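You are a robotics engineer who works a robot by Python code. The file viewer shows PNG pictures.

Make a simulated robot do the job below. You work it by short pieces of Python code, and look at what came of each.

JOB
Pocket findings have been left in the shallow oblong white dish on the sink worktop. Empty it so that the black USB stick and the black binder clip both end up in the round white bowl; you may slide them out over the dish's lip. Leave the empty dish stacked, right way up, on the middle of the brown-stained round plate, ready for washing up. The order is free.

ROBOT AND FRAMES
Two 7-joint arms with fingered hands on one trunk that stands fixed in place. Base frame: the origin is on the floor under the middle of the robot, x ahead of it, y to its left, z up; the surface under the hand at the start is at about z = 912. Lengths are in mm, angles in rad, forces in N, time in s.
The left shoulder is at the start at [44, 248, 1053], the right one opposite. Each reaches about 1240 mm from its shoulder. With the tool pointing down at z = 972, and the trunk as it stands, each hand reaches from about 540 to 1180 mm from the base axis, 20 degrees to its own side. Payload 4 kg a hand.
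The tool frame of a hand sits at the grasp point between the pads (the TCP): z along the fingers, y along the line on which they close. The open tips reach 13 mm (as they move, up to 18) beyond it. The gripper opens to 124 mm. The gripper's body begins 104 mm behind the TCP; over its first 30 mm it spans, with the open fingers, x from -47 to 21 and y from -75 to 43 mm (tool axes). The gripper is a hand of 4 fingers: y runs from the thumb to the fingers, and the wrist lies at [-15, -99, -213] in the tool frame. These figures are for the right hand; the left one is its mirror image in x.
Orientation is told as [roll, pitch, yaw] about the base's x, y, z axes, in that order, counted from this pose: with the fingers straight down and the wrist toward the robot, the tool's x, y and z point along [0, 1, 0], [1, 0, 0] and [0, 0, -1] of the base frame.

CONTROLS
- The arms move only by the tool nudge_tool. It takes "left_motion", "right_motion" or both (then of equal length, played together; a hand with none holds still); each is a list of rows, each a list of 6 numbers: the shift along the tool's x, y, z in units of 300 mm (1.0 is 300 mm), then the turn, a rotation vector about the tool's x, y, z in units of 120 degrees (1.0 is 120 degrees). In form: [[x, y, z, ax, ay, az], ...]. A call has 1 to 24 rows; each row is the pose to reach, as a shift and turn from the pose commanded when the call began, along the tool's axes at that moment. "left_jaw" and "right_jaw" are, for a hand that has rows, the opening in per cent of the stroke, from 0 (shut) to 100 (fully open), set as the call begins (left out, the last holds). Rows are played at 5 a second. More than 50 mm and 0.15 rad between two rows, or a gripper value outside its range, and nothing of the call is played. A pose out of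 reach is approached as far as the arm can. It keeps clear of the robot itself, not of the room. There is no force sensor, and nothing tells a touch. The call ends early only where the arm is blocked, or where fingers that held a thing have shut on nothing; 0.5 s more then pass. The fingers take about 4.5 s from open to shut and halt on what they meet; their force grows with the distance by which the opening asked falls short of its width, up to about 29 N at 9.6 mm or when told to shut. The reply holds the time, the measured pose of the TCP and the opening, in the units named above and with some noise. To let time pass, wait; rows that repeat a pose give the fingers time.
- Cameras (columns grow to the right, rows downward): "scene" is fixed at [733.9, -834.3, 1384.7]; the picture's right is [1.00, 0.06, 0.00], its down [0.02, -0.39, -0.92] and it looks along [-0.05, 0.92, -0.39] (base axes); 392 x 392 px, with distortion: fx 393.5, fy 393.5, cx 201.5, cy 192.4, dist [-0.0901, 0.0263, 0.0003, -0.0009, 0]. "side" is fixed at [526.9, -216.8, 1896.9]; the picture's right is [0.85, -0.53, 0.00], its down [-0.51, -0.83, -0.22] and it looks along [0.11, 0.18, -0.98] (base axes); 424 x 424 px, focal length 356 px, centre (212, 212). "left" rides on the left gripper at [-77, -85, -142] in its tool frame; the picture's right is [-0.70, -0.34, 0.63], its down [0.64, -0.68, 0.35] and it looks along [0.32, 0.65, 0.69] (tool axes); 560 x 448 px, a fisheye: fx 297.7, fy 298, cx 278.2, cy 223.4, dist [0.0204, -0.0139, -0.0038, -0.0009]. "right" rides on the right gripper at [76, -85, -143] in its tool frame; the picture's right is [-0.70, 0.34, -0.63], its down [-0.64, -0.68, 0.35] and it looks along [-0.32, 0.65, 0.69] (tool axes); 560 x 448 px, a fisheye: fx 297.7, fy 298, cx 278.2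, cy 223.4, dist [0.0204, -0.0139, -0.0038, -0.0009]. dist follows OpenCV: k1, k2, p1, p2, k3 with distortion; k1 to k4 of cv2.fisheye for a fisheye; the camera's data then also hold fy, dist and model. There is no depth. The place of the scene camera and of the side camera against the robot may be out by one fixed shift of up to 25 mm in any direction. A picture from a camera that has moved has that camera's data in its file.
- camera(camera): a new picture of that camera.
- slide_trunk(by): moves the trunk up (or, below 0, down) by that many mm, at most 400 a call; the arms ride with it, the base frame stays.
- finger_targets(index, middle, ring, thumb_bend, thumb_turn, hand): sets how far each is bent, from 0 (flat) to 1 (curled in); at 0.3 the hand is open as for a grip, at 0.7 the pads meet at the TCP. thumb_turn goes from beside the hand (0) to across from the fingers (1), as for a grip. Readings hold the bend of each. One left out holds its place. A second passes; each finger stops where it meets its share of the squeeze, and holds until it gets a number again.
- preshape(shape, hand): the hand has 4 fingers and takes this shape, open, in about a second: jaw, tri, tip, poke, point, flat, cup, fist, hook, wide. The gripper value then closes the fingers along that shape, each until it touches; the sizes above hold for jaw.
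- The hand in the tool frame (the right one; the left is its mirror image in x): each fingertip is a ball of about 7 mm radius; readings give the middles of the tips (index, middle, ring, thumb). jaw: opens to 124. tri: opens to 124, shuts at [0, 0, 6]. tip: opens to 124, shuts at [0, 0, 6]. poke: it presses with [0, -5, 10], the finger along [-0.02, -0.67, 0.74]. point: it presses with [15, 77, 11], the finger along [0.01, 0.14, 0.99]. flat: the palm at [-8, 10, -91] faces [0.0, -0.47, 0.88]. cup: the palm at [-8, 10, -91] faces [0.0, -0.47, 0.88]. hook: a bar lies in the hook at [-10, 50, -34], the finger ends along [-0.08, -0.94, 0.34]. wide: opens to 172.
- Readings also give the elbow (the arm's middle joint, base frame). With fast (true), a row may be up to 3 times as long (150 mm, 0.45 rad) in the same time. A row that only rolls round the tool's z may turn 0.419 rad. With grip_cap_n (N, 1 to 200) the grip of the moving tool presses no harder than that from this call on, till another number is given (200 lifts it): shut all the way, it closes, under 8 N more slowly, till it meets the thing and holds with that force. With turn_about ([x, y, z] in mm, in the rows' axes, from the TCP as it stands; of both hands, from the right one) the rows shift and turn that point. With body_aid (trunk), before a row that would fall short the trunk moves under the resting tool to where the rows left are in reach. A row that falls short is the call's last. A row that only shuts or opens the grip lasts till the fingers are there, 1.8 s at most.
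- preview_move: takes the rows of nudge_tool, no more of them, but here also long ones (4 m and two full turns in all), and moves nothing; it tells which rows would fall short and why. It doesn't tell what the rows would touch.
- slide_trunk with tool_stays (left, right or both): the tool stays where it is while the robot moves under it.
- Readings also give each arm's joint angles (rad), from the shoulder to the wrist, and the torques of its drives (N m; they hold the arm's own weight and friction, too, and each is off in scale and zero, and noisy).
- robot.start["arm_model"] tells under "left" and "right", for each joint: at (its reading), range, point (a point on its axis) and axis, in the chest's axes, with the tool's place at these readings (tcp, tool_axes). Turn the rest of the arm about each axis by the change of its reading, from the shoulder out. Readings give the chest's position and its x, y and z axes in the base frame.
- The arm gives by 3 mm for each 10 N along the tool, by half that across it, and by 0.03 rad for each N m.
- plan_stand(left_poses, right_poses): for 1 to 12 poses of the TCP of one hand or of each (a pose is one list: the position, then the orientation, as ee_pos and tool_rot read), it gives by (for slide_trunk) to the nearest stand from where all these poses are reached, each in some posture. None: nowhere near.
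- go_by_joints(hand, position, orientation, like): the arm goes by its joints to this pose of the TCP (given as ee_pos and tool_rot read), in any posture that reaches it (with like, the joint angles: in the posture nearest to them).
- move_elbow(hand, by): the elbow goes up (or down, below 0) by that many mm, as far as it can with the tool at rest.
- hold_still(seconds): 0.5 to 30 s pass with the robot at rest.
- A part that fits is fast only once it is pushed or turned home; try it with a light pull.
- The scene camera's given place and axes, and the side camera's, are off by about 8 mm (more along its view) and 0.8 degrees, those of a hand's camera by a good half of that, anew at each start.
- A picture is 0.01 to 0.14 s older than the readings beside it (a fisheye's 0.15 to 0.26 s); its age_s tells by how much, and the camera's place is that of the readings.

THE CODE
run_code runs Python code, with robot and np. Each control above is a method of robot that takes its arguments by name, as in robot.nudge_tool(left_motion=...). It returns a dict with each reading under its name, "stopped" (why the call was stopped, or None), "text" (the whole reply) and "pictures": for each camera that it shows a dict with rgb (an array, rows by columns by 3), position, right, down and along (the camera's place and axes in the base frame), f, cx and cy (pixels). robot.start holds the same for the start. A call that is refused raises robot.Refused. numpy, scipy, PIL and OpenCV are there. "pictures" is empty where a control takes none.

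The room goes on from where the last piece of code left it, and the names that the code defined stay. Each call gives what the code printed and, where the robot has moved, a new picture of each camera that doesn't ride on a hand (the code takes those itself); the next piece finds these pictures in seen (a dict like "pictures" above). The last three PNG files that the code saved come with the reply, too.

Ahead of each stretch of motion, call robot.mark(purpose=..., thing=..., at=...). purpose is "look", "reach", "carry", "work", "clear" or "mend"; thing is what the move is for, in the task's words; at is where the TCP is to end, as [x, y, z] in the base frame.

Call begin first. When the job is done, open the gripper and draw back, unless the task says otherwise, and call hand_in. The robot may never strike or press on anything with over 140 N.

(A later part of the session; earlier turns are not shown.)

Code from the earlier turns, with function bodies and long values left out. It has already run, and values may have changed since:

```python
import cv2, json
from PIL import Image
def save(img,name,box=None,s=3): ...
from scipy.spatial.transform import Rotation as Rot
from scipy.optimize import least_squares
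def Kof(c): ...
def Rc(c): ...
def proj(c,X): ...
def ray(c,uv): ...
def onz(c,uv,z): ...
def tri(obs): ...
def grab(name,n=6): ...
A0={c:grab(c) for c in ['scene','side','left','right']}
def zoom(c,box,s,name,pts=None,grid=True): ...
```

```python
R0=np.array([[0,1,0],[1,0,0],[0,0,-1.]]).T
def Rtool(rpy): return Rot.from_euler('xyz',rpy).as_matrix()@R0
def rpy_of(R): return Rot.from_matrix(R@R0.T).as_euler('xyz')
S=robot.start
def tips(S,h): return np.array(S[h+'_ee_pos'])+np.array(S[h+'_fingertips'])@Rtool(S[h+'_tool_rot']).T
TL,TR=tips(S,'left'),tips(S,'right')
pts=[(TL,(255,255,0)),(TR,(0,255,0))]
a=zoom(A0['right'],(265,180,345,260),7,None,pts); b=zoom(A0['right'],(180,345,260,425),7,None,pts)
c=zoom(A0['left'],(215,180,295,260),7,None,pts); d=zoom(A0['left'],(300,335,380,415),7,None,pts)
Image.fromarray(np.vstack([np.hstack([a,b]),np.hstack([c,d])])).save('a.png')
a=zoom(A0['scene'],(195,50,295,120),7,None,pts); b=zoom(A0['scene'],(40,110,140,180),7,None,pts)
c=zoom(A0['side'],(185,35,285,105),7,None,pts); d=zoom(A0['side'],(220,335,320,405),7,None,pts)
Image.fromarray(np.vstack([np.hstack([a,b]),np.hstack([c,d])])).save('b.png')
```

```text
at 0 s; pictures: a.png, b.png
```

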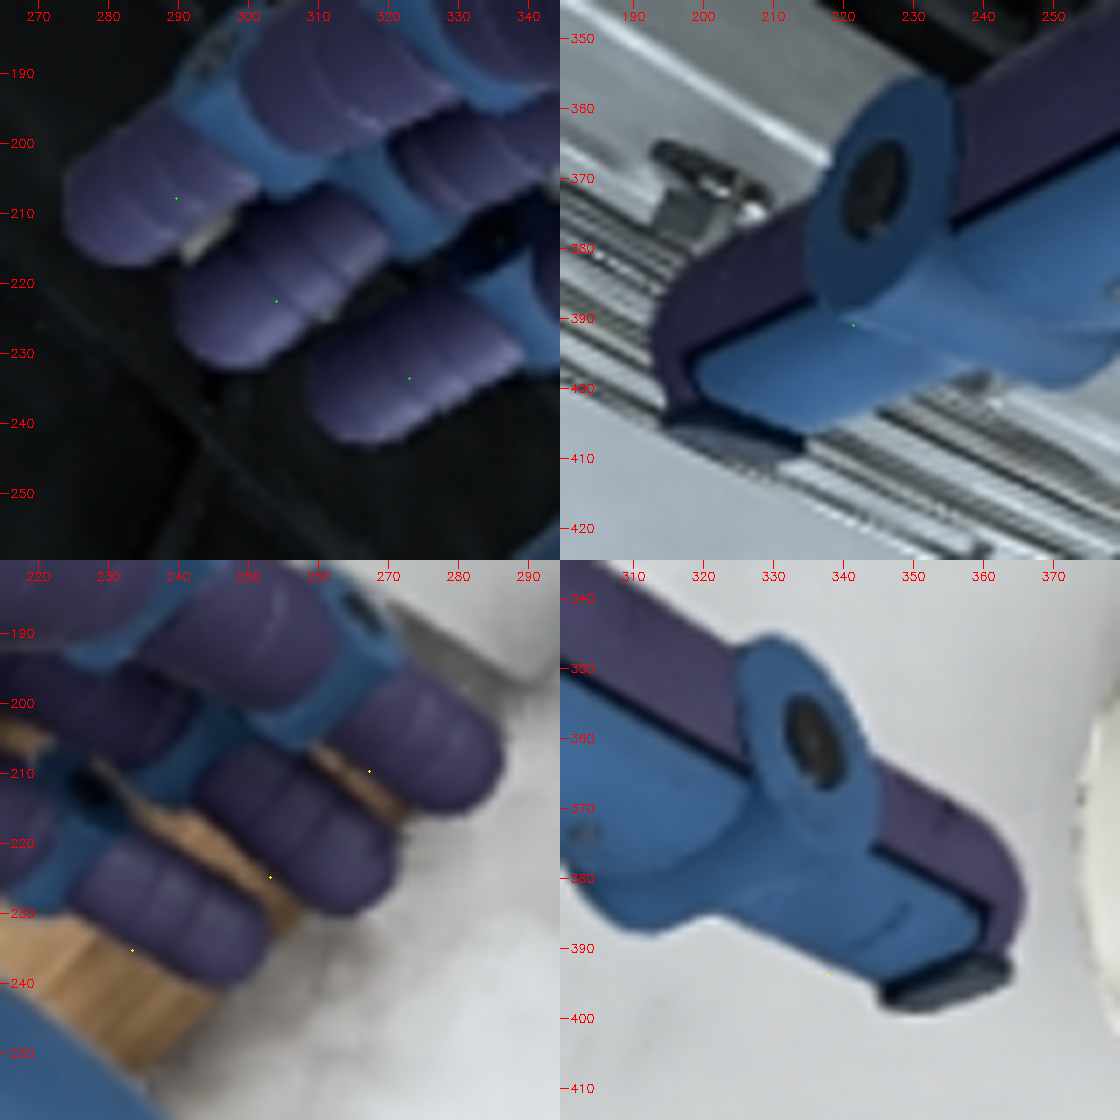

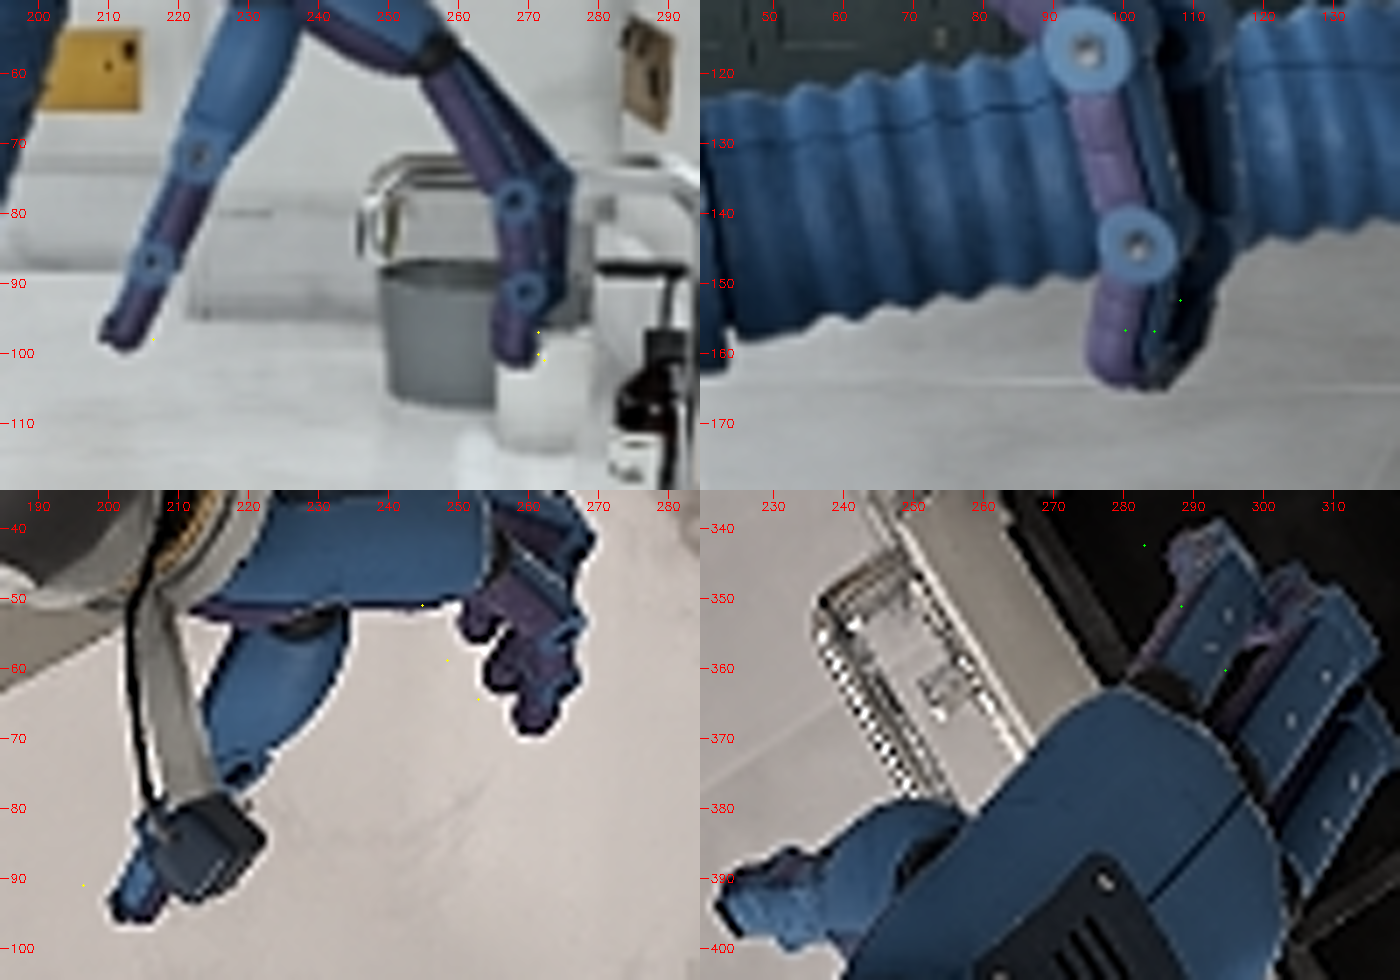

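```python
def px(l,box,s): return np.array(l,float)/s-0.5+np.array(box[:2])
def adj(c,p):
    # p: shift (camera axes, mm), rotvec (camera axes)
    R=Rc(c); d=dict(c); d['position']=c['position']+np.array(p[:3])@R
    R2=Rot.from_rotvec(p[3:6]).as_matrix().T@R
    d['right'],d['down'],d['along']=R2; return d
pt_obs={
'k1':{'scene':(368.2,146.5),'side':(367.2,97),'left':(340.3,53.7)},
'k2':{'scene':(384.6,160.5),'side':(391.8,128.5),'left':(385.8,13.8),'right':(249,3.8)},
'j1':{'side':(387.3,191.5),'left':(468.3,45),'right':(243.5,83),'scene':(384,257.5)},
'j2':{'side':(406.7,216.7),'left':(490.8,24),'right':(267.5,106.8)},
'A':{'side':(312.3,154.3),'left':(436,161),'right':(153.5,58),'scene':(314.5,235)},
'B':{'side':(304,176),'left':(474.5,165.5),'right':(149,78.3),'scene':(294,245.5)},
'C':{'side':(277,144.3),'left':(427.5,221),'right':(111.5,48),'scene':(283,220.5)},
'D':{'side':(283.8,159.5),'left':(452.5,204.5),'right':(120,61.5),'scene':(280,230.5)},
'usb':{'scene':(257,299.7),'side':(314,253.3),'right':(185.7,162.7)},
}
known=[('right',TR[0],(283,208.5),2),('right',TR[1],(299,223),2),('right',TR[2],(317.5,234),2),('right',TR[3],(210,392),4),
('left',TL[0],(277.5,206.5),2),('left',TL[1],(262.5,221),2),('left',TL[2],(244,231.5),2),('left',TL[3],(349,383),4),
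('scene',TL[0],(267.7,99),1),('scene',TL[3],(212.5,96),1),('side',TL[0],(260.5,66.3),1),('side',TL[1],(256.5,60.3),1),('side',TL[2],(253,53.3),1),('side',TL[3],(204,92.7),1),('scene',TR[2],(100,159.5),1.5)]
dish_obs={'scene':px([(110,260),(125,210),(200,175),(400,157),(600,135),(700,125),(800,122),(900,145),(945,180),(1000,260),(1050,335),(1090,400),(1075,445),(1000,478),(800,500),(600,520),(400,542),(310,547),(250,525),(175,475),(150,410),(125,330)],(225,265),10),
'side':px([(115,470),(135,410),(250,305),(370,200),(440,135),(495,115),(550,130),(620,200),(700,275),(735,350),(720,410),(650,480),(550,575),(440,685),(360,722),(300,708),(210,620),(130,530)],(285,200),10),
'right':px([(112,490),(130,440),(180,370),(240,285),(330,170),(385,105),(440,88),(765,350),(745,430),(700,530),(625,660),(570,770),(500,797),(420,780),(300,705),(190,625),(125,555)],(150,105),10),
'left':px([(978,540),(990,500),(1020,445),(1050,410),(1090,400),(1140,410),(1190,437),(1000,585),(1060,625),(1130,665),(1190,700)],(320,0),5)}
bowl_obs={'left':px([(425,115),(520,133),(610,180),(690,270),(728,410),(710,540),(620,670),(500,750),(370,772),(250,740),(160,675),(100,560),(83,440),(110,330),(210,195),(310,135)],(360,300),6),
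'scene':px([(66,243),(100,212),(190,196),(280,213),(320,247),(290,279),(200,291),(110,276)],(170,135),5),
'side':px([(72,285),(105,205),(200,165),(290,200),(326,280),(295,360),(200,405),(115,372)],(160,80),5),
'right':px([(195,125),(180,90),(130,63),(175,175),(110,215),(30,233)],(0,0),4)}
def plate_edge(c,box):
    im=zoom(c,box,5,None,grid=False).astype(float)
    f=(im[...,0]-im[...,2])/(im.sum(2)+1)
    h,w=f.shape; bg=np.median(np.r_[f[0],f[-1],f[:,0]]); fg=np.percentile(f[h//3:2*h//3,w//3:2*w//3],10)
    m=(f>(bg+fg)/2+0.15*(fg-bg)).astype(np.uint8)
    m=cv2.morphologyEx(m,cv2.MORPH_OPEN,np.ones((15,15)))
    cs,_=cv2.findContours(m,cv2.RETR_EXTERNAL,cv2.CHAIN_APPROX_NONE); cc=max(cs,key=cv2.contourArea)[:,0]
    return px(cc[::len(cc)//16],box,5)
plate_obs={'left':px([(705,733),(438,990),(952,965),(690,1236),(520,805),(880,805),(880,1145),(510,1160)],(320,0),5),
'right':px([(490,158),(368,245),(657,275),(545,372),(410,175),(600,195),(430,335),(625,345)],(0,0),4),
'scene':px([(397,470),(560,399),(759,500),(610,578),(450,420),(690,430),(480,552),(720,552)],(170,135),5),
'side':px([(500,415),(645,275),(797,410),(650,556),(545,312),(752,315),(545,515),(755,515)],(160,80),5)}
def sd_rr(X,d):
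    # d: cx,cy,z,yaw,a,b,r
    c,s=np.cos(d[3]),np.sin(d[3]); x=(X[:,0]-d[0])*c+(X[:,1]-d[1])*s; y=-(X[:,0]-d[0])*s+(X[:,1]-d[1])*c
    qx=abs(x)-d[4]+d[6]; qy=abs(y)-d[5]+d[6]
    return np.hypot(np.maximum(qx,0),np.maximum(qy,0))+np.minimum(np.maximum(qx,qy),0)-d[6]
def rr_local(a,b,r,n=20):
    out=[]
    for k,(sx,sy) in enumerate([(1,1),(-1,1),(-1,-1),(1,-1)]):
        t=np.linspace(k*np.pi/2,(k+1)*np.pi/2,n)
        out.append(np.c_[sx*(a-r)+r*np.cos(t),sy*(b-r)+r*np.sin(t)])
    o=[]
    for k in range(4):
        o.append(out[k]); o.append(np.linspace(out[k][-1],out[(k+1)%4][0],n+2)[1:-1])
    o=np.vstack(o); return np.c_[o,np.zeros(len(o))]
def rr(d): return rr_local(*d[4:7])@Rot.from_euler('z',d[3]).as_matrix().T+np.array(d[:3])
def circ(d,n=120):
    t=np.linspace(0,2*np.pi,n,endpoint=False); return np.c_[d[0]+d[3]*np.cos(t),d[1]+d[3]*np.sin(t),np.full(n,d[2])]
def curve_res(c,X,uv):
    Pp=proj(c,X); Q=np.roll(Pp,-1,0); D=Q-Pp; L=(D**2).sum(1)+1e-12
    W=uv[:,None]-Pp[None]; t=np.clip((W*D).sum(2)/L,0,1); E=W-t[...,None]*D; dd=np.linalg.norm(E,axis=2); i=dd.argmin(1); j=np.arange(len(uv))
    return dd[j,i]*np.sign(D[i,0]*W[j,i,1]-D[i,1]*W[j,i,0])
cams=['scene','side','left','right']
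names=list(pt_obs)
x0=np.r_[np.zeros(24),[850,-255,935,0.2,85,58,25],[690,100,975,72],[870,-30,930,85],np.concatenate([tri([(A0[k],v) for k,v in pt_obs[n].items()])[0] for n in names])]
def unpack(x):
    C={k:adj(A0[k],x[6*i:6*i+6]) for i,k in enumerate(cams)}
    return C,x[24:31],x[31:35],x[35:39],x[39:].reshape(-1,3)
def res(x):
    C,d,b,p,X=unpack(x); r=[]
    for i,k in enumerate(cams):
        st,sr=(12,0.009) if i<2 else (3,0.005)
        r+=list(x[6*i:6*i+3]/st)+list(x[6*i+3:6*i+6]/sr)
    for n,Xi in zip(names,X):
        for k,uv in pt_obs[n].items(): r+=list((proj(C[k],Xi)[0]-uv)/0.7)
    for k,Xi,uv,s in known: r+=list((proj(C[k],Xi)[0]-uv)/(s*(3 if k in('left','right') else 1)))
    for k in dish_obs: r+=list(curve_res(C[k],rr(d),dish_obs[k])/0.7)
    for k in bowl_obs: r+=list(curve_res(C[k],circ(b),bowl_obs[k])/0.7)
    for k in plate_obs: r+=list(curve_res(C[k],circ(p),plate_obs[k])/0.7)
    return np.array(r)
sol=least_squares(res,x0,x_scale='jac',loss='soft_l1')
C0,dish,bowl,plate,Xs=unpack(sol.x)
np.set_printoptions(precision=3,suppress=True,linewidth=150)
print(sol.cost,len(sol.fun)); print(sol.x[:24].reshape(4,6)); print('dish',dish,'bowl',bowl,'plate',plate)
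print(dict(zip(names,Xs.round(1))))
cov=np.linalg.inv(sol.jac.T@sol.jac); print(np.sqrt(np.diag(cov))[24:39])
for k,Xi,uv,s in known: print(k,proj(C0[k],Xi)[0]-uv)
ADJ={k:sol.x[6*i:6*i+6].copy() for i,k in enumerate(cams)}
pts=[(rr(dish),(255,0,0)),(circ(bowl),(255,0,0)),(circ(plate),(0,255,0))]
zoom(C0['scene'],(170,135,392,345),5,'a.png',pts)
zoom(C0['right'],(0,0,300,200),4,'b.png',pts);
```

```text
30.49889564515832 258
[[ -2.189  -2.55   -7.586  -0.008   0.01    0.005]
 [-12.975  -4.881  -1.359  -0.002  -0.002  -0.006]
 [ -6.377   2.283  -5.524  -0.001  -0.001   0.004]
 [  1.9    -0.558   0.94   -0.002   0.004  -0.006]]
dish [ 854.841 -257.323  931.431    0.174   83.905   53.447   29.672] bowl [705.35  169.232 979.381  70.811] plate [893.052 -15.233 934.956  84.687]
{'k1': array([1056.1,  -18.1, 1146. ]), 'k2': array([1056. , -111.9, 1146.2]), 'j1': array([1039. , -228.9, 1001. ]), 'j2': array([1041.3, -308.8,  999.7]), 'A': array([962. , -30.4, 933.5]), 'B': array([908.2, -70.6, 928.3]), 'C': array([895.7,  49.1, 928.9]), 'D': array([886.2,   2.1, 927.6]), 'usb': array([ 806.2, -266. ,  929.2])}
[2.226 1.807 2.998 0.009 0.69  0.464 1.622 1.532 2.007 2.837 0.537 2.077 1.647 2.968 0.572]
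right [ 3.209 -0.429]
right [ 1.552 -0.051]
right [ 2.118 -0.021]
right [ 5.687 -0.248]
left [-1.605  0.268]
left [-0.622  0.717]
left [-1.461  0.55 ]
left [-0.165  0.526]
scene [0.494 0.405]
scene [0.145 0.533]
side [-0.004 -0.014]
side [-0.419  0.345]
side [-0.339 -0.483]
side [ 0.106 -0.079]
scene [-0.844 -2.765]
at 0 s; pictures: a.png, b.png
```

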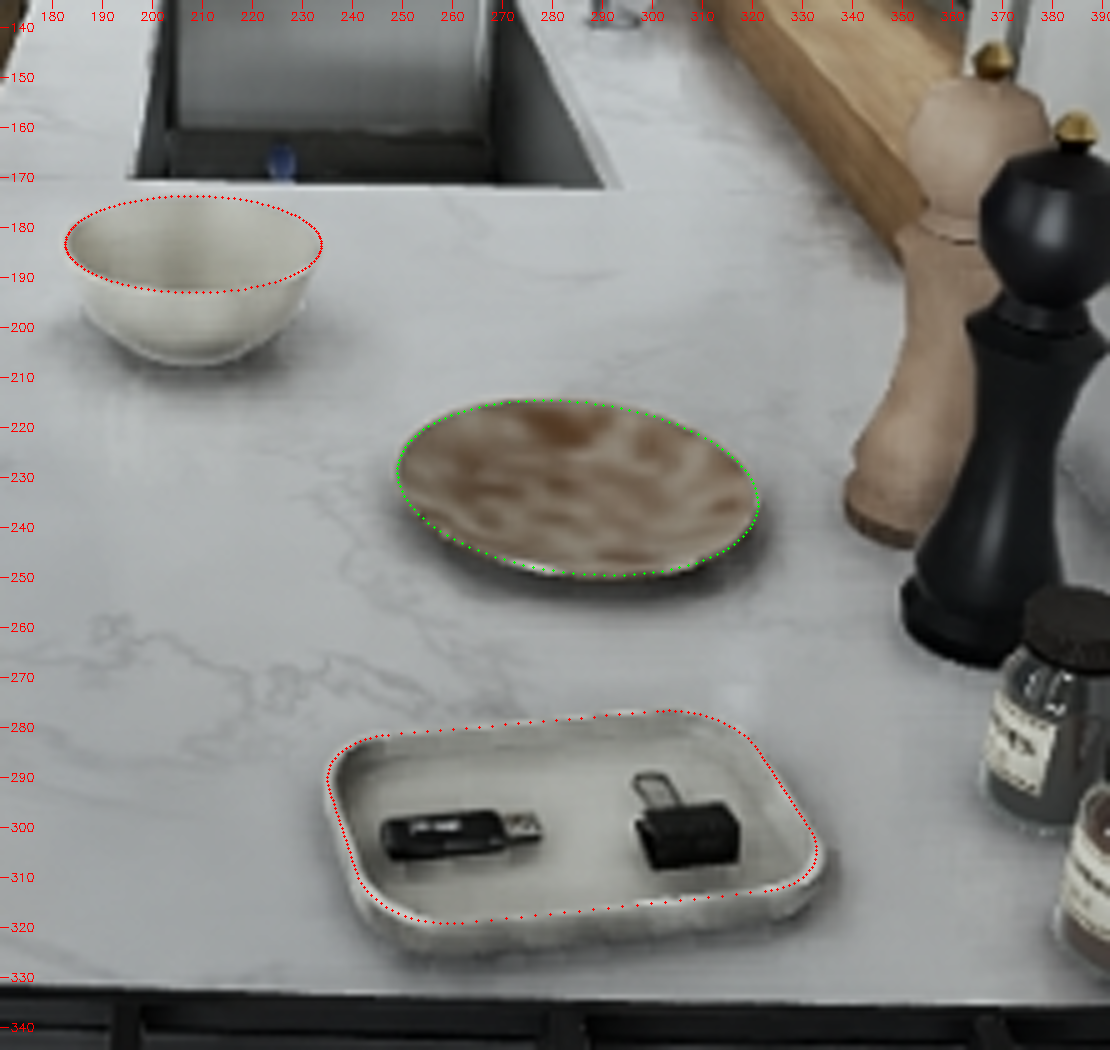

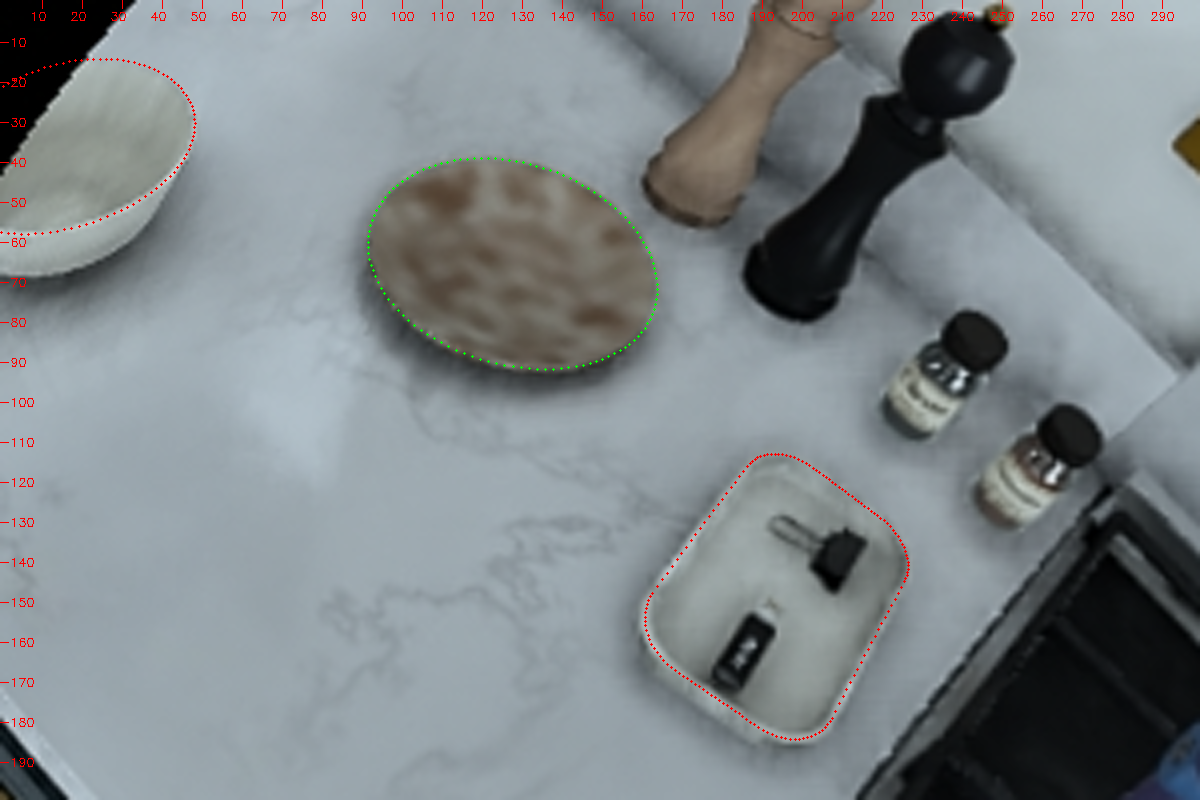

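```python
def ortho(c,xr,yr,z,res=1.0):
    xs=np.arange(xr[0],xr[1],res); ys=np.arange(yr[1],yr[0],-res); XX,YY=np.meshgrid(xs,ys)
    uv=proj(c,np.c_[XX.ravel(),YY.ravel(),np.full(XX.size,z)]).astype(np.float32)
    return cv2.remap(c['rgb'],uv[:,0].reshape(XX.shape),uv[:,1].reshape(XX.shape),cv2.INTER_CUBIC)
def hp(im):
    g=im.astype(np.float32).mean(2); g=cv2.GaussianBlur(g,(0,0),1)-cv2.GaussianBlur(g,(0,0),5); return (g-g.mean())/g.std()
for z in range(904,924,2):
    o={k:hp(ortho(C0[k],(640,830),(-190,-100),z,1.5)) for k in ['scene','side','right']}
    print(z,[(o[a]*o[b]).mean().round(3) for a,b in [('scene','side'),('scene','right'),('side','right')]])
ims=[]
for k in ['scene','side','right']:
    im=ortho(C0[k],(480,1120),(-450,500),913,1.2)
    for x in range(500,1120,100): cv2.line(im,(int((x-480)/1.2),0),(int((x-480)/1.2),2000),(255,0,0),1); cv2.putText(im,str(x),(int((x-480)/1.2),12),0,.4,(255,0,0))
    for y in range(-400,500,100): cv2.line(im,(0,int((500-y)/1.2)),(2000,int((500-y)/1.2)),(255,0,0),1); cv2.putText(im,str(y),(0,int((500-y)/1.2)),0,.4,(255,0,0))
    ims.append(im)
Image.fromarray(np.hstack(ims)).save('a.png')
def rows_from(p0,Ra,poses):
    return [list(np.r_[Ra.T@(p-p0)/300,Rot.from_matrix(Ra.T@R).as_rotvec()/np.radians(120)]) for p,R in poses]
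pL=np.array(S['left_ee_pos']);RL=Rtool(S['left_tool_rot'])
r=robot.preview_move(left_motion=rows_from(pL,RL,[(np.array([855,-257,1000.]),Rtool([0,0,-1.397])),(np.array([855,-257,928.]),Rtool([0,0,-1.397]))]))
print(r)
```

```text
904 [np.float32(0.03), np.float32(-0.015), np.float32(-0.104)]
906 [np.float32(-0.059), np.float32(-0.003), np.float32(0.034)]
908 [np.float32(-0.14), np.float32(0.006), np.float32(0.212)]
910 [np.float32(-0.123), np.float32(0.092), np.float32(0.421)]
912 [np.float32(0.09), np.float32(0.334), np.float32(0.635)]
914 [np.float32(0.496), np.float32(0.685), np.float32(0.816)]
916 [np.float32(0.879), np.float32(0.942), np.float32(0.928)]
918 [np.float32(0.883), np.float32(0.884), np.float32(0.949)]
920 [np.float32(0.495), np.float32(0.569), np.float32(0.871)]
922 [np.float32(0.064), np.float32(0.237), np.float32(0.716)]
{'stopped': None, 'text': 'every row is in reach\nleft fingertips at the last pose, as now bent (base frame): [[857.0, -325.0, 925.0], [874.0, -322.0, 925.0], [891.0, -320.0, 930.0], [841.0, -188.0, 929.0]]', 'every row is in reach': '', 'left fingertips at the last pose, as now bent (base frame)': [[857.0, -325.0, 925.0], [874.0, -322.0, 925.0], [891.0, -320.0, 930.0], [841.0, -188.0, 929.0]], 'pictures': {}}
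at 0 s; pictures: scene, side, a.png
```

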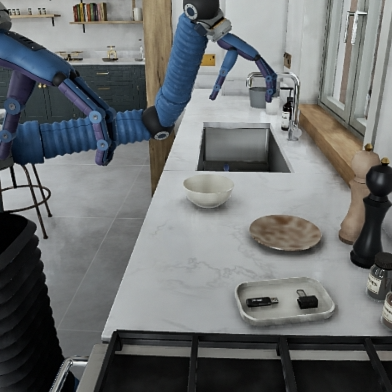

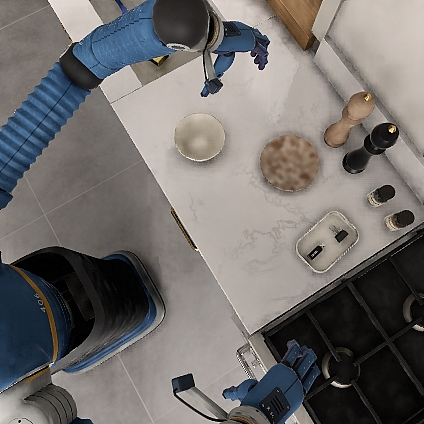

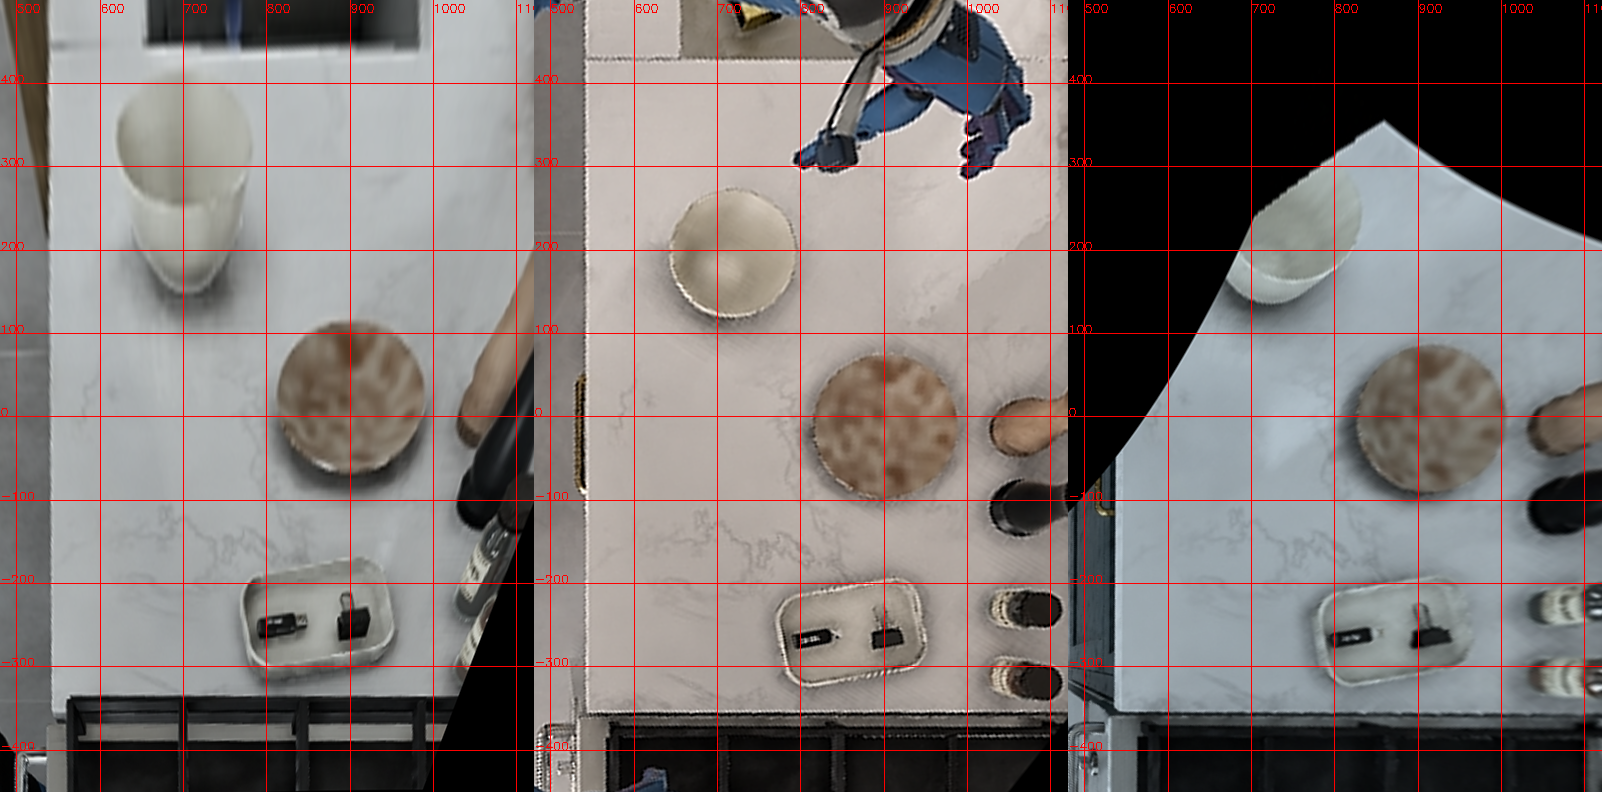

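```python
AM=robot.start['arm_model']
def fk(h,q,cp,ca):
    m=AM[h]; R=np.eye(3); t=np.zeros(3); pts=[];axs=[]
    for i in range(7):
        p=R@np.array(m['point'][i])+t; a=R@np.array(m['axis'][i]); a/=np.linalg.norm(a)
        pts.append(p);axs.append(a)
        Q=Rot.from_rotvec(a*(q[i]-m['at'][i])).as_matrix()
        R=Q@R; t=Q@(t-p)+p
    C=np.array(ca).T; cp=np.array(cp)
    return C@(R@np.array(m['tcp'])+t)+cp, C@R@np.array(m['tool_axes']).T, np.array(pts)@C.T+cp, np.array(axs)@C.T
def ik(h,q,p,R,cp,ca):
    q=np.array(q,float); lo,hi=np.array(AM[h]['range']).T
    for it in range(60):
        pp,RR,pts,axs=fk(h,q,cp,ca)
        e=np.r_[(p-pp)/1000,Rot.from_matrix(R@RR.T).as_rotvec()*0.3]
        if np.linalg.norm(e)<1e-5: break
        J=np.vstack([np.cross(axs,pp-pts).T/1000,axs.T*0.3])
        q=np.clip(q+J.T@np.linalg.solve(J@J.T+1e-4*np.eye(6),e),lo,hi)
    return q,np.linalg.norm(e),pts
from scipy.spatial.transform import Slerp
def seg(a,b,n):
    sl=Slerp([0,1],Rot.from_matrix([a[1],b[1]]))
    return [(a[0]+(b[0]-a[0])*t,sl(t).as_matrix()) for t in np.arange(1,n+1)/n]
def pourpose(yaw,th,lip):
    R=Rtool([0,0,yaw]); R=R@Rot.from_rotvec([0,-th,0]).as_matrix()
    return np.array(lip)-R@np.array([88,0,-2]),R
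print(fk('left',S['left_joint angles'],S['chest position'],S['chest axes'])[0], pourpose(0,1.57,[705,169,1000]))
for up in [0,200]:
  for pyaw in [-0.6,0,0.5]:
    cp=np.array(S['chest position'])+[0,0,up]; ca=S['chest axes']; q=S['left_joint angles']
    for u in np.linspace(0,up,10): q,e,pts=ik('left',q,pL,RL,np.array(S['chest position'])+[0,0,u],ca)
    Rg=Rtool([0,0,-1.397])
    W=[(pL,RL),(np.array([855,-257,1030.]),Rg),(np.array([855,-257,928.]),Rg),(np.array([855,-257,1030.]),Rg),pourpose(pyaw,0,[705,169,1020]),pourpose(pyaw,1.0,[705,169,1000]),pourpose(pyaw,1.57,[705,169,995]),pourpose(pyaw,2.0,[705,169,995]),pourpose(pyaw,0,[705,169,1020]),(np.array([893,-15,950.]),Rtool([0,0,-.6]))]
    print('up',up,'yaw',pyaw)
    for a,b in zip(W[:-1],W[1:]):
        for p,R in seg(a,b,15): q,e,pts=ik('left',q,p,R,cp,ca)
        print('  ',p.round(),q.round(2),round(e,4),'elbow',pts[3].round(),'wrist',pts[5].round())
```

```text
[ 776.697  154.09  1226.489] (array([ 705.   ,  166.93 , 1087.998]), array([[ 0.   ,  1.   ,  0.   ],
       [ 0.001,  0.   , -1.   ],
       [-1.   ,  0.   , -0.001]]))
up 0 yaw -0.6
   [ 855. -257. 1030.] [ 1.63 -0.13 -0.84  0.94  1.3  -1.5  -0.45] 0.0 elbow [ 555.  154. 1027.] wrist [ 853. -157. 1243.]
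   [ 855. -257.  928.] [ 1.51 -0.1  -0.89  1.02  1.25 -1.43 -0.46] 0.0 elbow [550. 170. 959.] wrist [ 853. -157. 1141.]
   [ 855. -257. 1030.] [ 1.63 -0.13 -0.84  0.94  1.3  -1.5  -0.45] 0.0 elbow [ 555.  154. 1027.] wrist [ 853. -157. 1243.]
   [ 655.   96. 1018.] [ 1.35  0.56 -0.69  2.07  1.14 -1.78  0.56] 0.0 elbow [473. 507. 911.] wrist [ 582.  165. 1231.]
   [ 677.  128. 1073.] [ 1.09  0.5  -0.27  1.81  1.69 -1.55  0.74] 0.0 elbow [433. 489. 805.] wrist [ 701.  339. 1176.]
   [ 704.  167. 1083.] [ 0.93  0.4  -0.09  1.7   1.92 -1.41  0.85] 0.0 elbow [402. 449. 732.] wrist [ 743.  399. 1068.]
   [ 725.  198. 1076.] [ 0.8   0.29  0.02  1.66  2.06 -1.27  0.96] 0.0 elbow [370. 401. 677.] wrist [749. 409. 973.]
   [ 655.   96. 1018.] [ 1.35  0.56 -0.68  2.07  1.13 -1.79  0.55] 0.0 elbow [474. 505. 909.] wrist [ 582.  165. 1231.]
   [893. -15. 950.] [ 1.43  0.27 -0.85  1.41  0.94 -1.5   0.26] 0.0 elbow [536. 362. 926.] wrist [ 820.   53. 1163.]
up 0 yaw 0
   [ 855. -257. 1030.] [ 1.63 -0.13 -0.84  0.94  1.3  -1.5  -0.45] 0.0 elbow [ 555.  154. 1027.] wrist [ 853. -157. 1243.]
   [ 855. -257.  928.] [ 1.51 -0.1  -0.89  1.02  1.25 -1.43 -0.46] 0.0 elbow [550. 170. 959.] wrist [ 853. -157. 1141.]
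   [ 855. -257. 1030.] [ 1.63 -0.13 -0.84  0.94  1.3  -1.5  -0.45] 0.0 elbow [ 555.  154. 1027.] wrist [ 853. -157. 1243.]
   [ 705.   81. 1018.] [ 1.44  0.48 -0.82  1.98  0.84 -1.99  1.02] 0.0 elbow [504. 464. 938.] wrist [ 606.   96. 1231.]
   [ 705.  120. 1073.] [ 1.01  0.5  -0.24  2.06  1.13 -1.46  1.23] 0.0 elbow [412. 492. 776.] wrist [ 606.  307. 1176.]
   [ 705.  167. 1083.] [ 0.75  0.36  0.04  2.06  1.3  -1.16  1.23] 0.0 elbow [343. 433. 669.] wrist [ 606.  380. 1068.]
   [ 705.  204. 1076.] [ 0.61  0.18  0.18  2.04  1.45 -0.97  1.19] 0.0 elbow [296. 347. 608.] wrist [606. 391. 974.]
   [ 705.   81. 1018.] [ 1.44  0.48 -0.82  1.98  0.85 -1.99  1.02] 0.0 elbow [504. 464. 939.] wrist [ 606.   96. 1231.]
   [893. -15. 950.] [ 1.46  0.29 -0.89  1.41  0.97 -1.47  0.28] 0.0 elbow [537. 370. 937.] wrist [ 820.   53. 1163.]
up 0 yaw 0.5
   [ 855. -257. 1030.] [ 1.63 -0.13 -0.84  0.94  1.3  -1.5  -0.45] 0.0 elbow [ 555.  154. 1027.] wrist [ 853. -157. 1243.]
   [ 855. -257.  928.] [ 1.51 -0.1  -0.89  1.02  1.25 -1.43 -0.46] 0.0 elbow [550. 170. 959.] wrist [ 853. -157. 1141.]
   [ 855. -257. 1030.] [ 1.63 -0.13 -0.84  0.94  1.3  -1.5  -0.45] 0.0 elbow [ 555.  154. 1027.] wrist [ 853. -157. 1243.]
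   [ 747.   92. 1018.] [ 1.72  0.53 -1.19  1.84  0.96 -2.01  1.54] 0.0 elbow [ 509.  483. 1059.] wrist [ 653.   57. 1231.]
   [ 729.  126. 1073.] [ 1.33  0.86 -0.8   2.19  0.79 -1.3   1.99] 0.0 elbow [384. 625. 936.] wrist [ 552.  243. 1176.]
   [ 706.  167. 1083.] [ 0.9   0.94 -0.53  2.3   0.42 -0.8   2.38] 0.0 elbow [283. 657. 835.] wrist [ 517.  307. 1068.]
   [ 688.  200. 1076.] [ 0.53  0.69 -0.25  2.29  0.07 -0.5   2.58] 0.0 elbow [222. 574. 688.] wrist [511. 317. 974.]
   [ 747.   92. 1018.] [ 1.73  0.54 -1.21  1.84  0.98 -1.99  1.56] 0.0 elbow [ 508.  486. 1066.] wrist [ 653.   57. 1231.]
   [893. -15. 950.] [ 1.64  0.39 -1.2   1.41  1.19 -1.28  0.38] 0.0 elbow [ 536.  415. 1021.] wrist [ 820.   53. 1163.]
up 200 yaw -0.6
   [ 855. -257. 1030.] [ 1.42 -0.06 -0.98  1.04  1.26 -1.31 -0.49] 0.0 elbow [ 542.  187. 1113.] wrist [ 853. -157. 1243.]
   [ 855. -257.  928.] [ 1.32 -0.06 -1.02  1.    1.23 -1.22 -0.55] 0.0 elbow [ 525.  187. 1064.] wrist [ 853. -157. 1141.]
   [ 855. -257. 1030.] [ 1.42 -0.06 -0.98  1.04  1.26 -1.31 -0.49] 0.0 elbow [ 542.  187. 1113.] wrist [ 853. -157. 1243.]
   [ 655.   96. 1018.] [ 1.1   0.68 -0.85  2.14  0.93 -1.49  0.54] 0.0 elbow [ 395.  556. 1023.] wrist [ 582.  165. 1231.]
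   [ 677.  128. 1073.] [ 0.86  0.67 -0.47  1.83  1.75 -1.25  0.47] 0.0 elbow [335. 561. 955.] wrist [ 701.  339. 1176.]
   [ 704.  167. 1083.] [ 0.72  0.56 -0.3   1.63  2.12 -1.24  0.45] 0.0 elbow [309. 517. 894.] wrist [ 743.  399. 1068.]
   [ 725.  198. 1076.] [ 0.63  0.45 -0.2   1.52  2.35 -1.23  0.51] 0.0 elbow [288. 469. 849.] wrist [749. 409. 973.]
   [ 655.   96. 1018.] [ 1.1   0.69 -0.86  2.14  0.93 -1.49  0.54] 0.0 elbow [ 396.  557. 1024.] wrist [ 582.  165. 1231.]
   [893. -15. 950.] [ 1.24  0.32 -0.96  1.42  0.85 -1.26  0.26] 0.0 elbow [ 496.  385. 1034.] wrist [ 820.   53. 1163.]
up 200 yaw 0
   [ 855. -257. 1030.] [ 1.42 -0.06 -0.98  1.04  1.26 -1.31 -0.49] 0.0 elbow [ 542.  187. 1113.] wrist [ 853. -157. 1243.]
   [ 855. -257.  928.] [ 1.32 -0.06 -1.02  1.    1.23 -1.22 -0.55] 0.0 elbow [ 525.  187. 1064.] wrist [ 853. -157. 1141.]
   [ 855. -257. 1030.] [ 1.42 -0.06 -0.98  1.04  1.26 -1.31 -0.49] 0.0 elbow [ 542.  187. 1113.] wrist [ 853. -157. 1243.]
   [ 705.   81. 1018.] [ 1.16  0.55 -0.93  2.05  0.62 -1.77  1.04] 0.0 elbow [ 440.  496. 1022.] wrist [ 606.   96. 1231.]
   [ 705.  120. 1073.] [ 0.71  0.67 -0.39  2.08  1.09 -1.06  1.12] 0.0 elbow [290. 563. 918.] wrist [ 606.  307. 1176.]
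   [ 705.  167. 1083.] [ 0.46  0.57 -0.15  1.99  1.54 -0.74  0.88] 0.0 elbow [206. 525. 843.] wrist [ 606.  380. 1068.]
   [ 705.  204. 1076.] [ 0.34  0.34  0.02  1.89  1.91 -0.72  0.63] 0.0 elbow [167. 423. 778.] wrist [606. 391. 973.]
   [ 705.   81. 1018.] [ 1.17  0.56 -0.94  2.05  0.63 -1.77  1.05] 0.0 elbow [ 440.  499. 1026.] wrist [ 606.   96. 1231.]
   [893. -15. 950.] [ 1.27  0.34 -1.01  1.42  0.88 -1.24  0.29] 0.0 elbow [ 499.  392. 1045.] wrist [ 820.   53. 1163.]
up 200 yaw 0.5
   [ 855. -257. 1030.] [ 1.42 -0.06 -0.98  1.04  1.26 -1.31 -0.49] 0.0 elbow [ 542.  187. 1113.] wrist [ 853. -157. 1243.]
   [ 855. -257.  928.] [ 1.32 -0.06 -1.02  1.    1.23 -1.22 -0.55] 0.0 elbow [ 525.  187. 1064.] wrist [ 853. -157. 1141.]
   [ 855. -257. 1030.] [ 1.42 -0.06 -0.98  1.04  1.26 -1.31 -0.49] 0.0 elbow [ 542.  187. 1113.] wrist [ 853. -157. 1243.]
   [ 747.   92. 1018.] [ 1.22  0.47 -0.98  1.91  0.5  -2.01  1.4 ] 0.0003 elbow [ 469.  457. 1036.] wrist [ 653.   57. 1231.]
   [ 729.  126. 1073.] [ 0.74  0.68 -0.52  2.21  0.46 -1.2   1.75] 0.0 elbow [296. 562. 921.] wrist [ 552.  243. 1176.]
   [ 706.  167. 1083.] [ 0.36  0.61 -0.25  2.22  0.37 -0.59  1.91] 0.0 elbow [164. 540. 838.] wrist [ 517.  307. 1068.]
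   [ 688.  200. 1076.] [ 0.2   0.45 -0.15  2.13  0.39 -0.13  1.96] 0.0 elbow [ 96. 471. 785.] wrist [511. 317. 974.]
   [ 747.   92. 1018.] [ 1.23  0.47 -0.99  1.91  0.51 -2.    1.41] 0.0 elbow [ 470.  459. 1040.] wrist [ 653.   57. 1231.]
   [893. -15. 950.] [ 1.3   0.36 -1.06  1.42  0.91 -1.21  0.31] 0.0 elbow [ 503.  400. 1059.] wrist [ 820.   53. 1163.]
at 0 s; pictures: none, as the robot has not moved
```

```python
DISH='shallow oblong white dish'
robot.mark(purpose='reach',thing=DISH,at=[852,-258,930])
S=robot.slide_trunk(by=240,tool_stays='both')
print(S['text'])
```

```text
time: 4.2
left_ee_pos: [783.0, 149.8, 1220.5]
left_tool_rot: [0.002, 0.002, 0.001]
left_width: 123.5
left_shape: jaw
left_bend: [0.3, 0.3, 0.3, 0.3, 0.98]
left_fingertips: [[-7.8, 68.6, 4.7], [9.2, 68.4, 5.6], [26.3, 69.9, 0.3], [-0.2, -69.0, 0.8]]
left_joint angles: [1.262, 0.572, -0.862, 1.778, 0.827, -1.751, 0.846]
left_joint torques: [35.06, 3.68, 8.85, 0.73, -0.47, 0.88, 0.29]
left_elbow: [448.9, 507.2, 1183.6]
right_ee_pos: [518.4, -365.9, 1238.5]
right_tool_rot: [0.002, 0.001, -0.001]
right_width: 123.8
right_shape: jaw
right_bend: [0.3, 0.3, 0.3, 0.3, 0.98]
right_fingertips: [[7.8, 69.4, 4.5], [-9.1, 69.3, 5.1], [-25.7, 69.6, -0.5], [-0.5, -68.5, 0.1]]
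right_joint angles: [1.323, 1.347, -0.902, 2.36, -1.847, 1.545, -2.19]
right_joint torques: [20.74, 7.06, 14.62, -3.44, -0.47, -0.54, 0.15]
right_elbow: [151.0, -748.2, 1287.8]
trunk travel left (down, up): [-457.0, 20.0]
chest position: [-24.6, -2.0, 1298.8]
chest axes: [[1.0, 0.0, -0.0056], [0.0, 1.0, 0.0018], [0.0056, -0.0018, 1.0]]
at 4 s; pictures: scene, side
```

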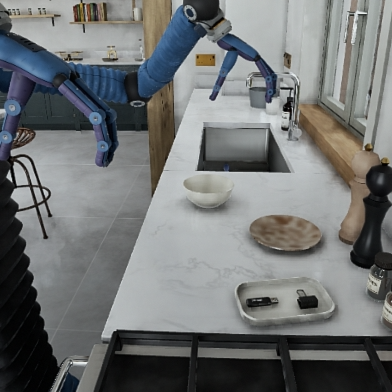

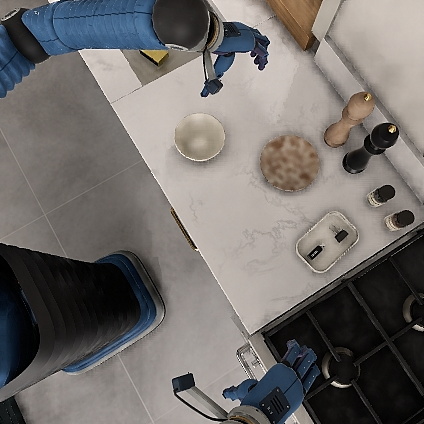

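```python
def pose(S,h='left'): return np.array(S[h+'_ee_pos'],float),Rtool(S[h+'_tool_rot'])
CMD=pose(S)
def brief(S):
    print('t',S['time'],'stopped',S['stopped'])
    for k in ['left_ee_pos','left_tool_rot','left_width','left_bend','left_fingertips','left_joint angles','left_joint torques','left_elbow','chest position']: print(' ',k,S[k])
def check(poses):
    a=CMD; m=[0,0]
    for b in poses:
        m=[max(m[0],np.linalg.norm(b[0]-a[0])),max(m[1],Rot.from_matrix(a[1].T@b[1]).magnitude())]; a=b
    return m
def sim(poses,every=4):
    q=S['left_joint angles']
    for i,(p,R) in enumerate(poses):
        q,e,pts=ik('left',q,p,R,S['chest position'],S['chest axes'])
        if i%every==every-1 or i==len(poses)-1: print('  ',p.round(),q.round(2),round(e,4),'elbow',pts[3].round(),'wrist',pts[5].round())
def play(poses,**kw):
    global S,CMD
    S=robot.nudge_tool(left_motion=[[float(v) for v in r] for r in rows_from(CMD[0],CMD[1],poses)],**kw)
    CMD=poses[-1] if not S['stopped'] else pose(S)
    brief(S); print('  cmd',CMD[0].round(1),rpy_of(CMD[1]).round(3))
def ease(n): 
    t=np.arange(1,n+1)/n; return t*t*(3-2*t)
def bez(ctrl,Ra,Rb,n,r0=0,r1=1):
    from math import comb
    ctrl=np.array(ctrl,float); k=len(ctrl)-1; tt=np.linspace(0,1,400)
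    Pp=sum(comb(k,i)*((tt**i*(1-tt)**(k-i))[:,None])*ctrl[i] for i in range(k+1))
    s=np.r_[0,np.cumsum(np.linalg.norm(np.diff(Pp,axis=0),axis=1))]; s/=s[-1]
    sl=Slerp([0,1],Rot.from_matrix([Ra,Rb]))
    return [(np.array([np.interp(e,s,Pp[:,j]) for j in range(3)]),sl(np.clip((e-r0)/(r1-r0),0,1)).as_matrix()) for e in ease(n)]
# thumb side 1.3 deg lower, ring-finger side 2.5 deg lower, so that all four tips are nearly level
def Rgrasp(yaw): return Rtool([0,0,yaw-np.pi/2])@Rot.from_rotvec(np.radians([-1.3,-2.5,0])).as_matrix()
Rg=Rgrasp(dish[3]); print((np.array(S['left_fingertips'])@Rg.T).round(1))
ph=np.array([851,-258,985.])
path=bez([CMD[0],[820,-60,1170],[851,-258,1130],ph],CMD[1],Rg,19,0,0.93)
print(check(path)); sim(path)
robot.mark(purpose='reach',thing=DISH,at=[851,-258,930])
play(path)
S1=S
A1={c:grab(c,4) for c in cams}
C1={k:adj(A1[k],ADJ[k]) for k in cams}
pts=[(rr(dish),(255,0,0)),(tips(S,'left'),(255,255,0))]
zoom(C1['left'],(0,0,560,448),2.5,'a.png',pts)
zoom(C1['right'],(100,50,270,200),7,'b.png',pts)
zoom(C1['scene'],(210,190,360,340),7,'c.png',pts);
```

```text
[[  4.1 -69.   -2.8]
 [ 20.7 -65.9  -4.4]
 [ 38.  -64.3   0.1]
 [-12.2  67.9  -2.4]]
[np.float64(40.241533577127356), 0.11860759318889448]
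   [ 793.   94. 1207.] [ 1.26  0.5  -0.89  1.72  0.86 -1.66  0.73] 0.0 elbow [ 465.  470. 1178.] wrist [ 698.  126. 1421.]
   [ 815.  -37. 1173.] [ 1.26  0.32 -0.94  1.54  0.96 -1.47  0.42] 0.0 elbow [ 495.  384. 1167.] wrist [ 742.   33. 1386.]
   [ 839. -181. 1112.] [ 1.26  0.09 -0.98  1.21  1.15 -1.3  -0.09] 0.0 elbow [ 512.  262. 1161.] wrist [ 807.  -82. 1324.]
   [ 850. -254. 1019.] [ 1.24 -0.09 -0.98  0.87  1.32 -1.25 -0.61] 0.0 elbow [ 502.  169. 1150.] wrist [ 856. -148. 1229.]
   [ 851. -258.  985.] [ 1.21 -0.11 -0.99  0.84  1.31 -1.22 -0.64] 0.0 elbow [ 497.  163. 1136.] wrist [ 857. -152. 1195.]
t 8.9 stopped None
  left_ee_pos [851.4, -255.2, 987.3]
  left_tool_rot [-0.046, -0.026, -1.395]
  left_width 123.5
  left_bend [0.3, 0.3, 0.3, 0.3, 0.98]
  left_fingertips [[-7.8, 68.6, 4.7], [9.2, 68.4, 5.6], [26.3, 69.9, 0.3], [-0.2, -69.0, 0.8]]
  left_joint angles [1.319, -0.024, -1.271, 0.897, 1.58, -1.086, -0.6]
  left_joint torques [39.28, -2.31, 9.99, 4.93, 0.55, 1.04, 0.11]
  left_elbow [513.7, 202.1, 1183.3]
  chest position [-23.2, -5.3, 1299.9]
  cmd [ 851. -258.  985.] [-0.044 -0.023 -1.396]
at 9 s; pictures: scene, side, a.png, b.png, c.png
```

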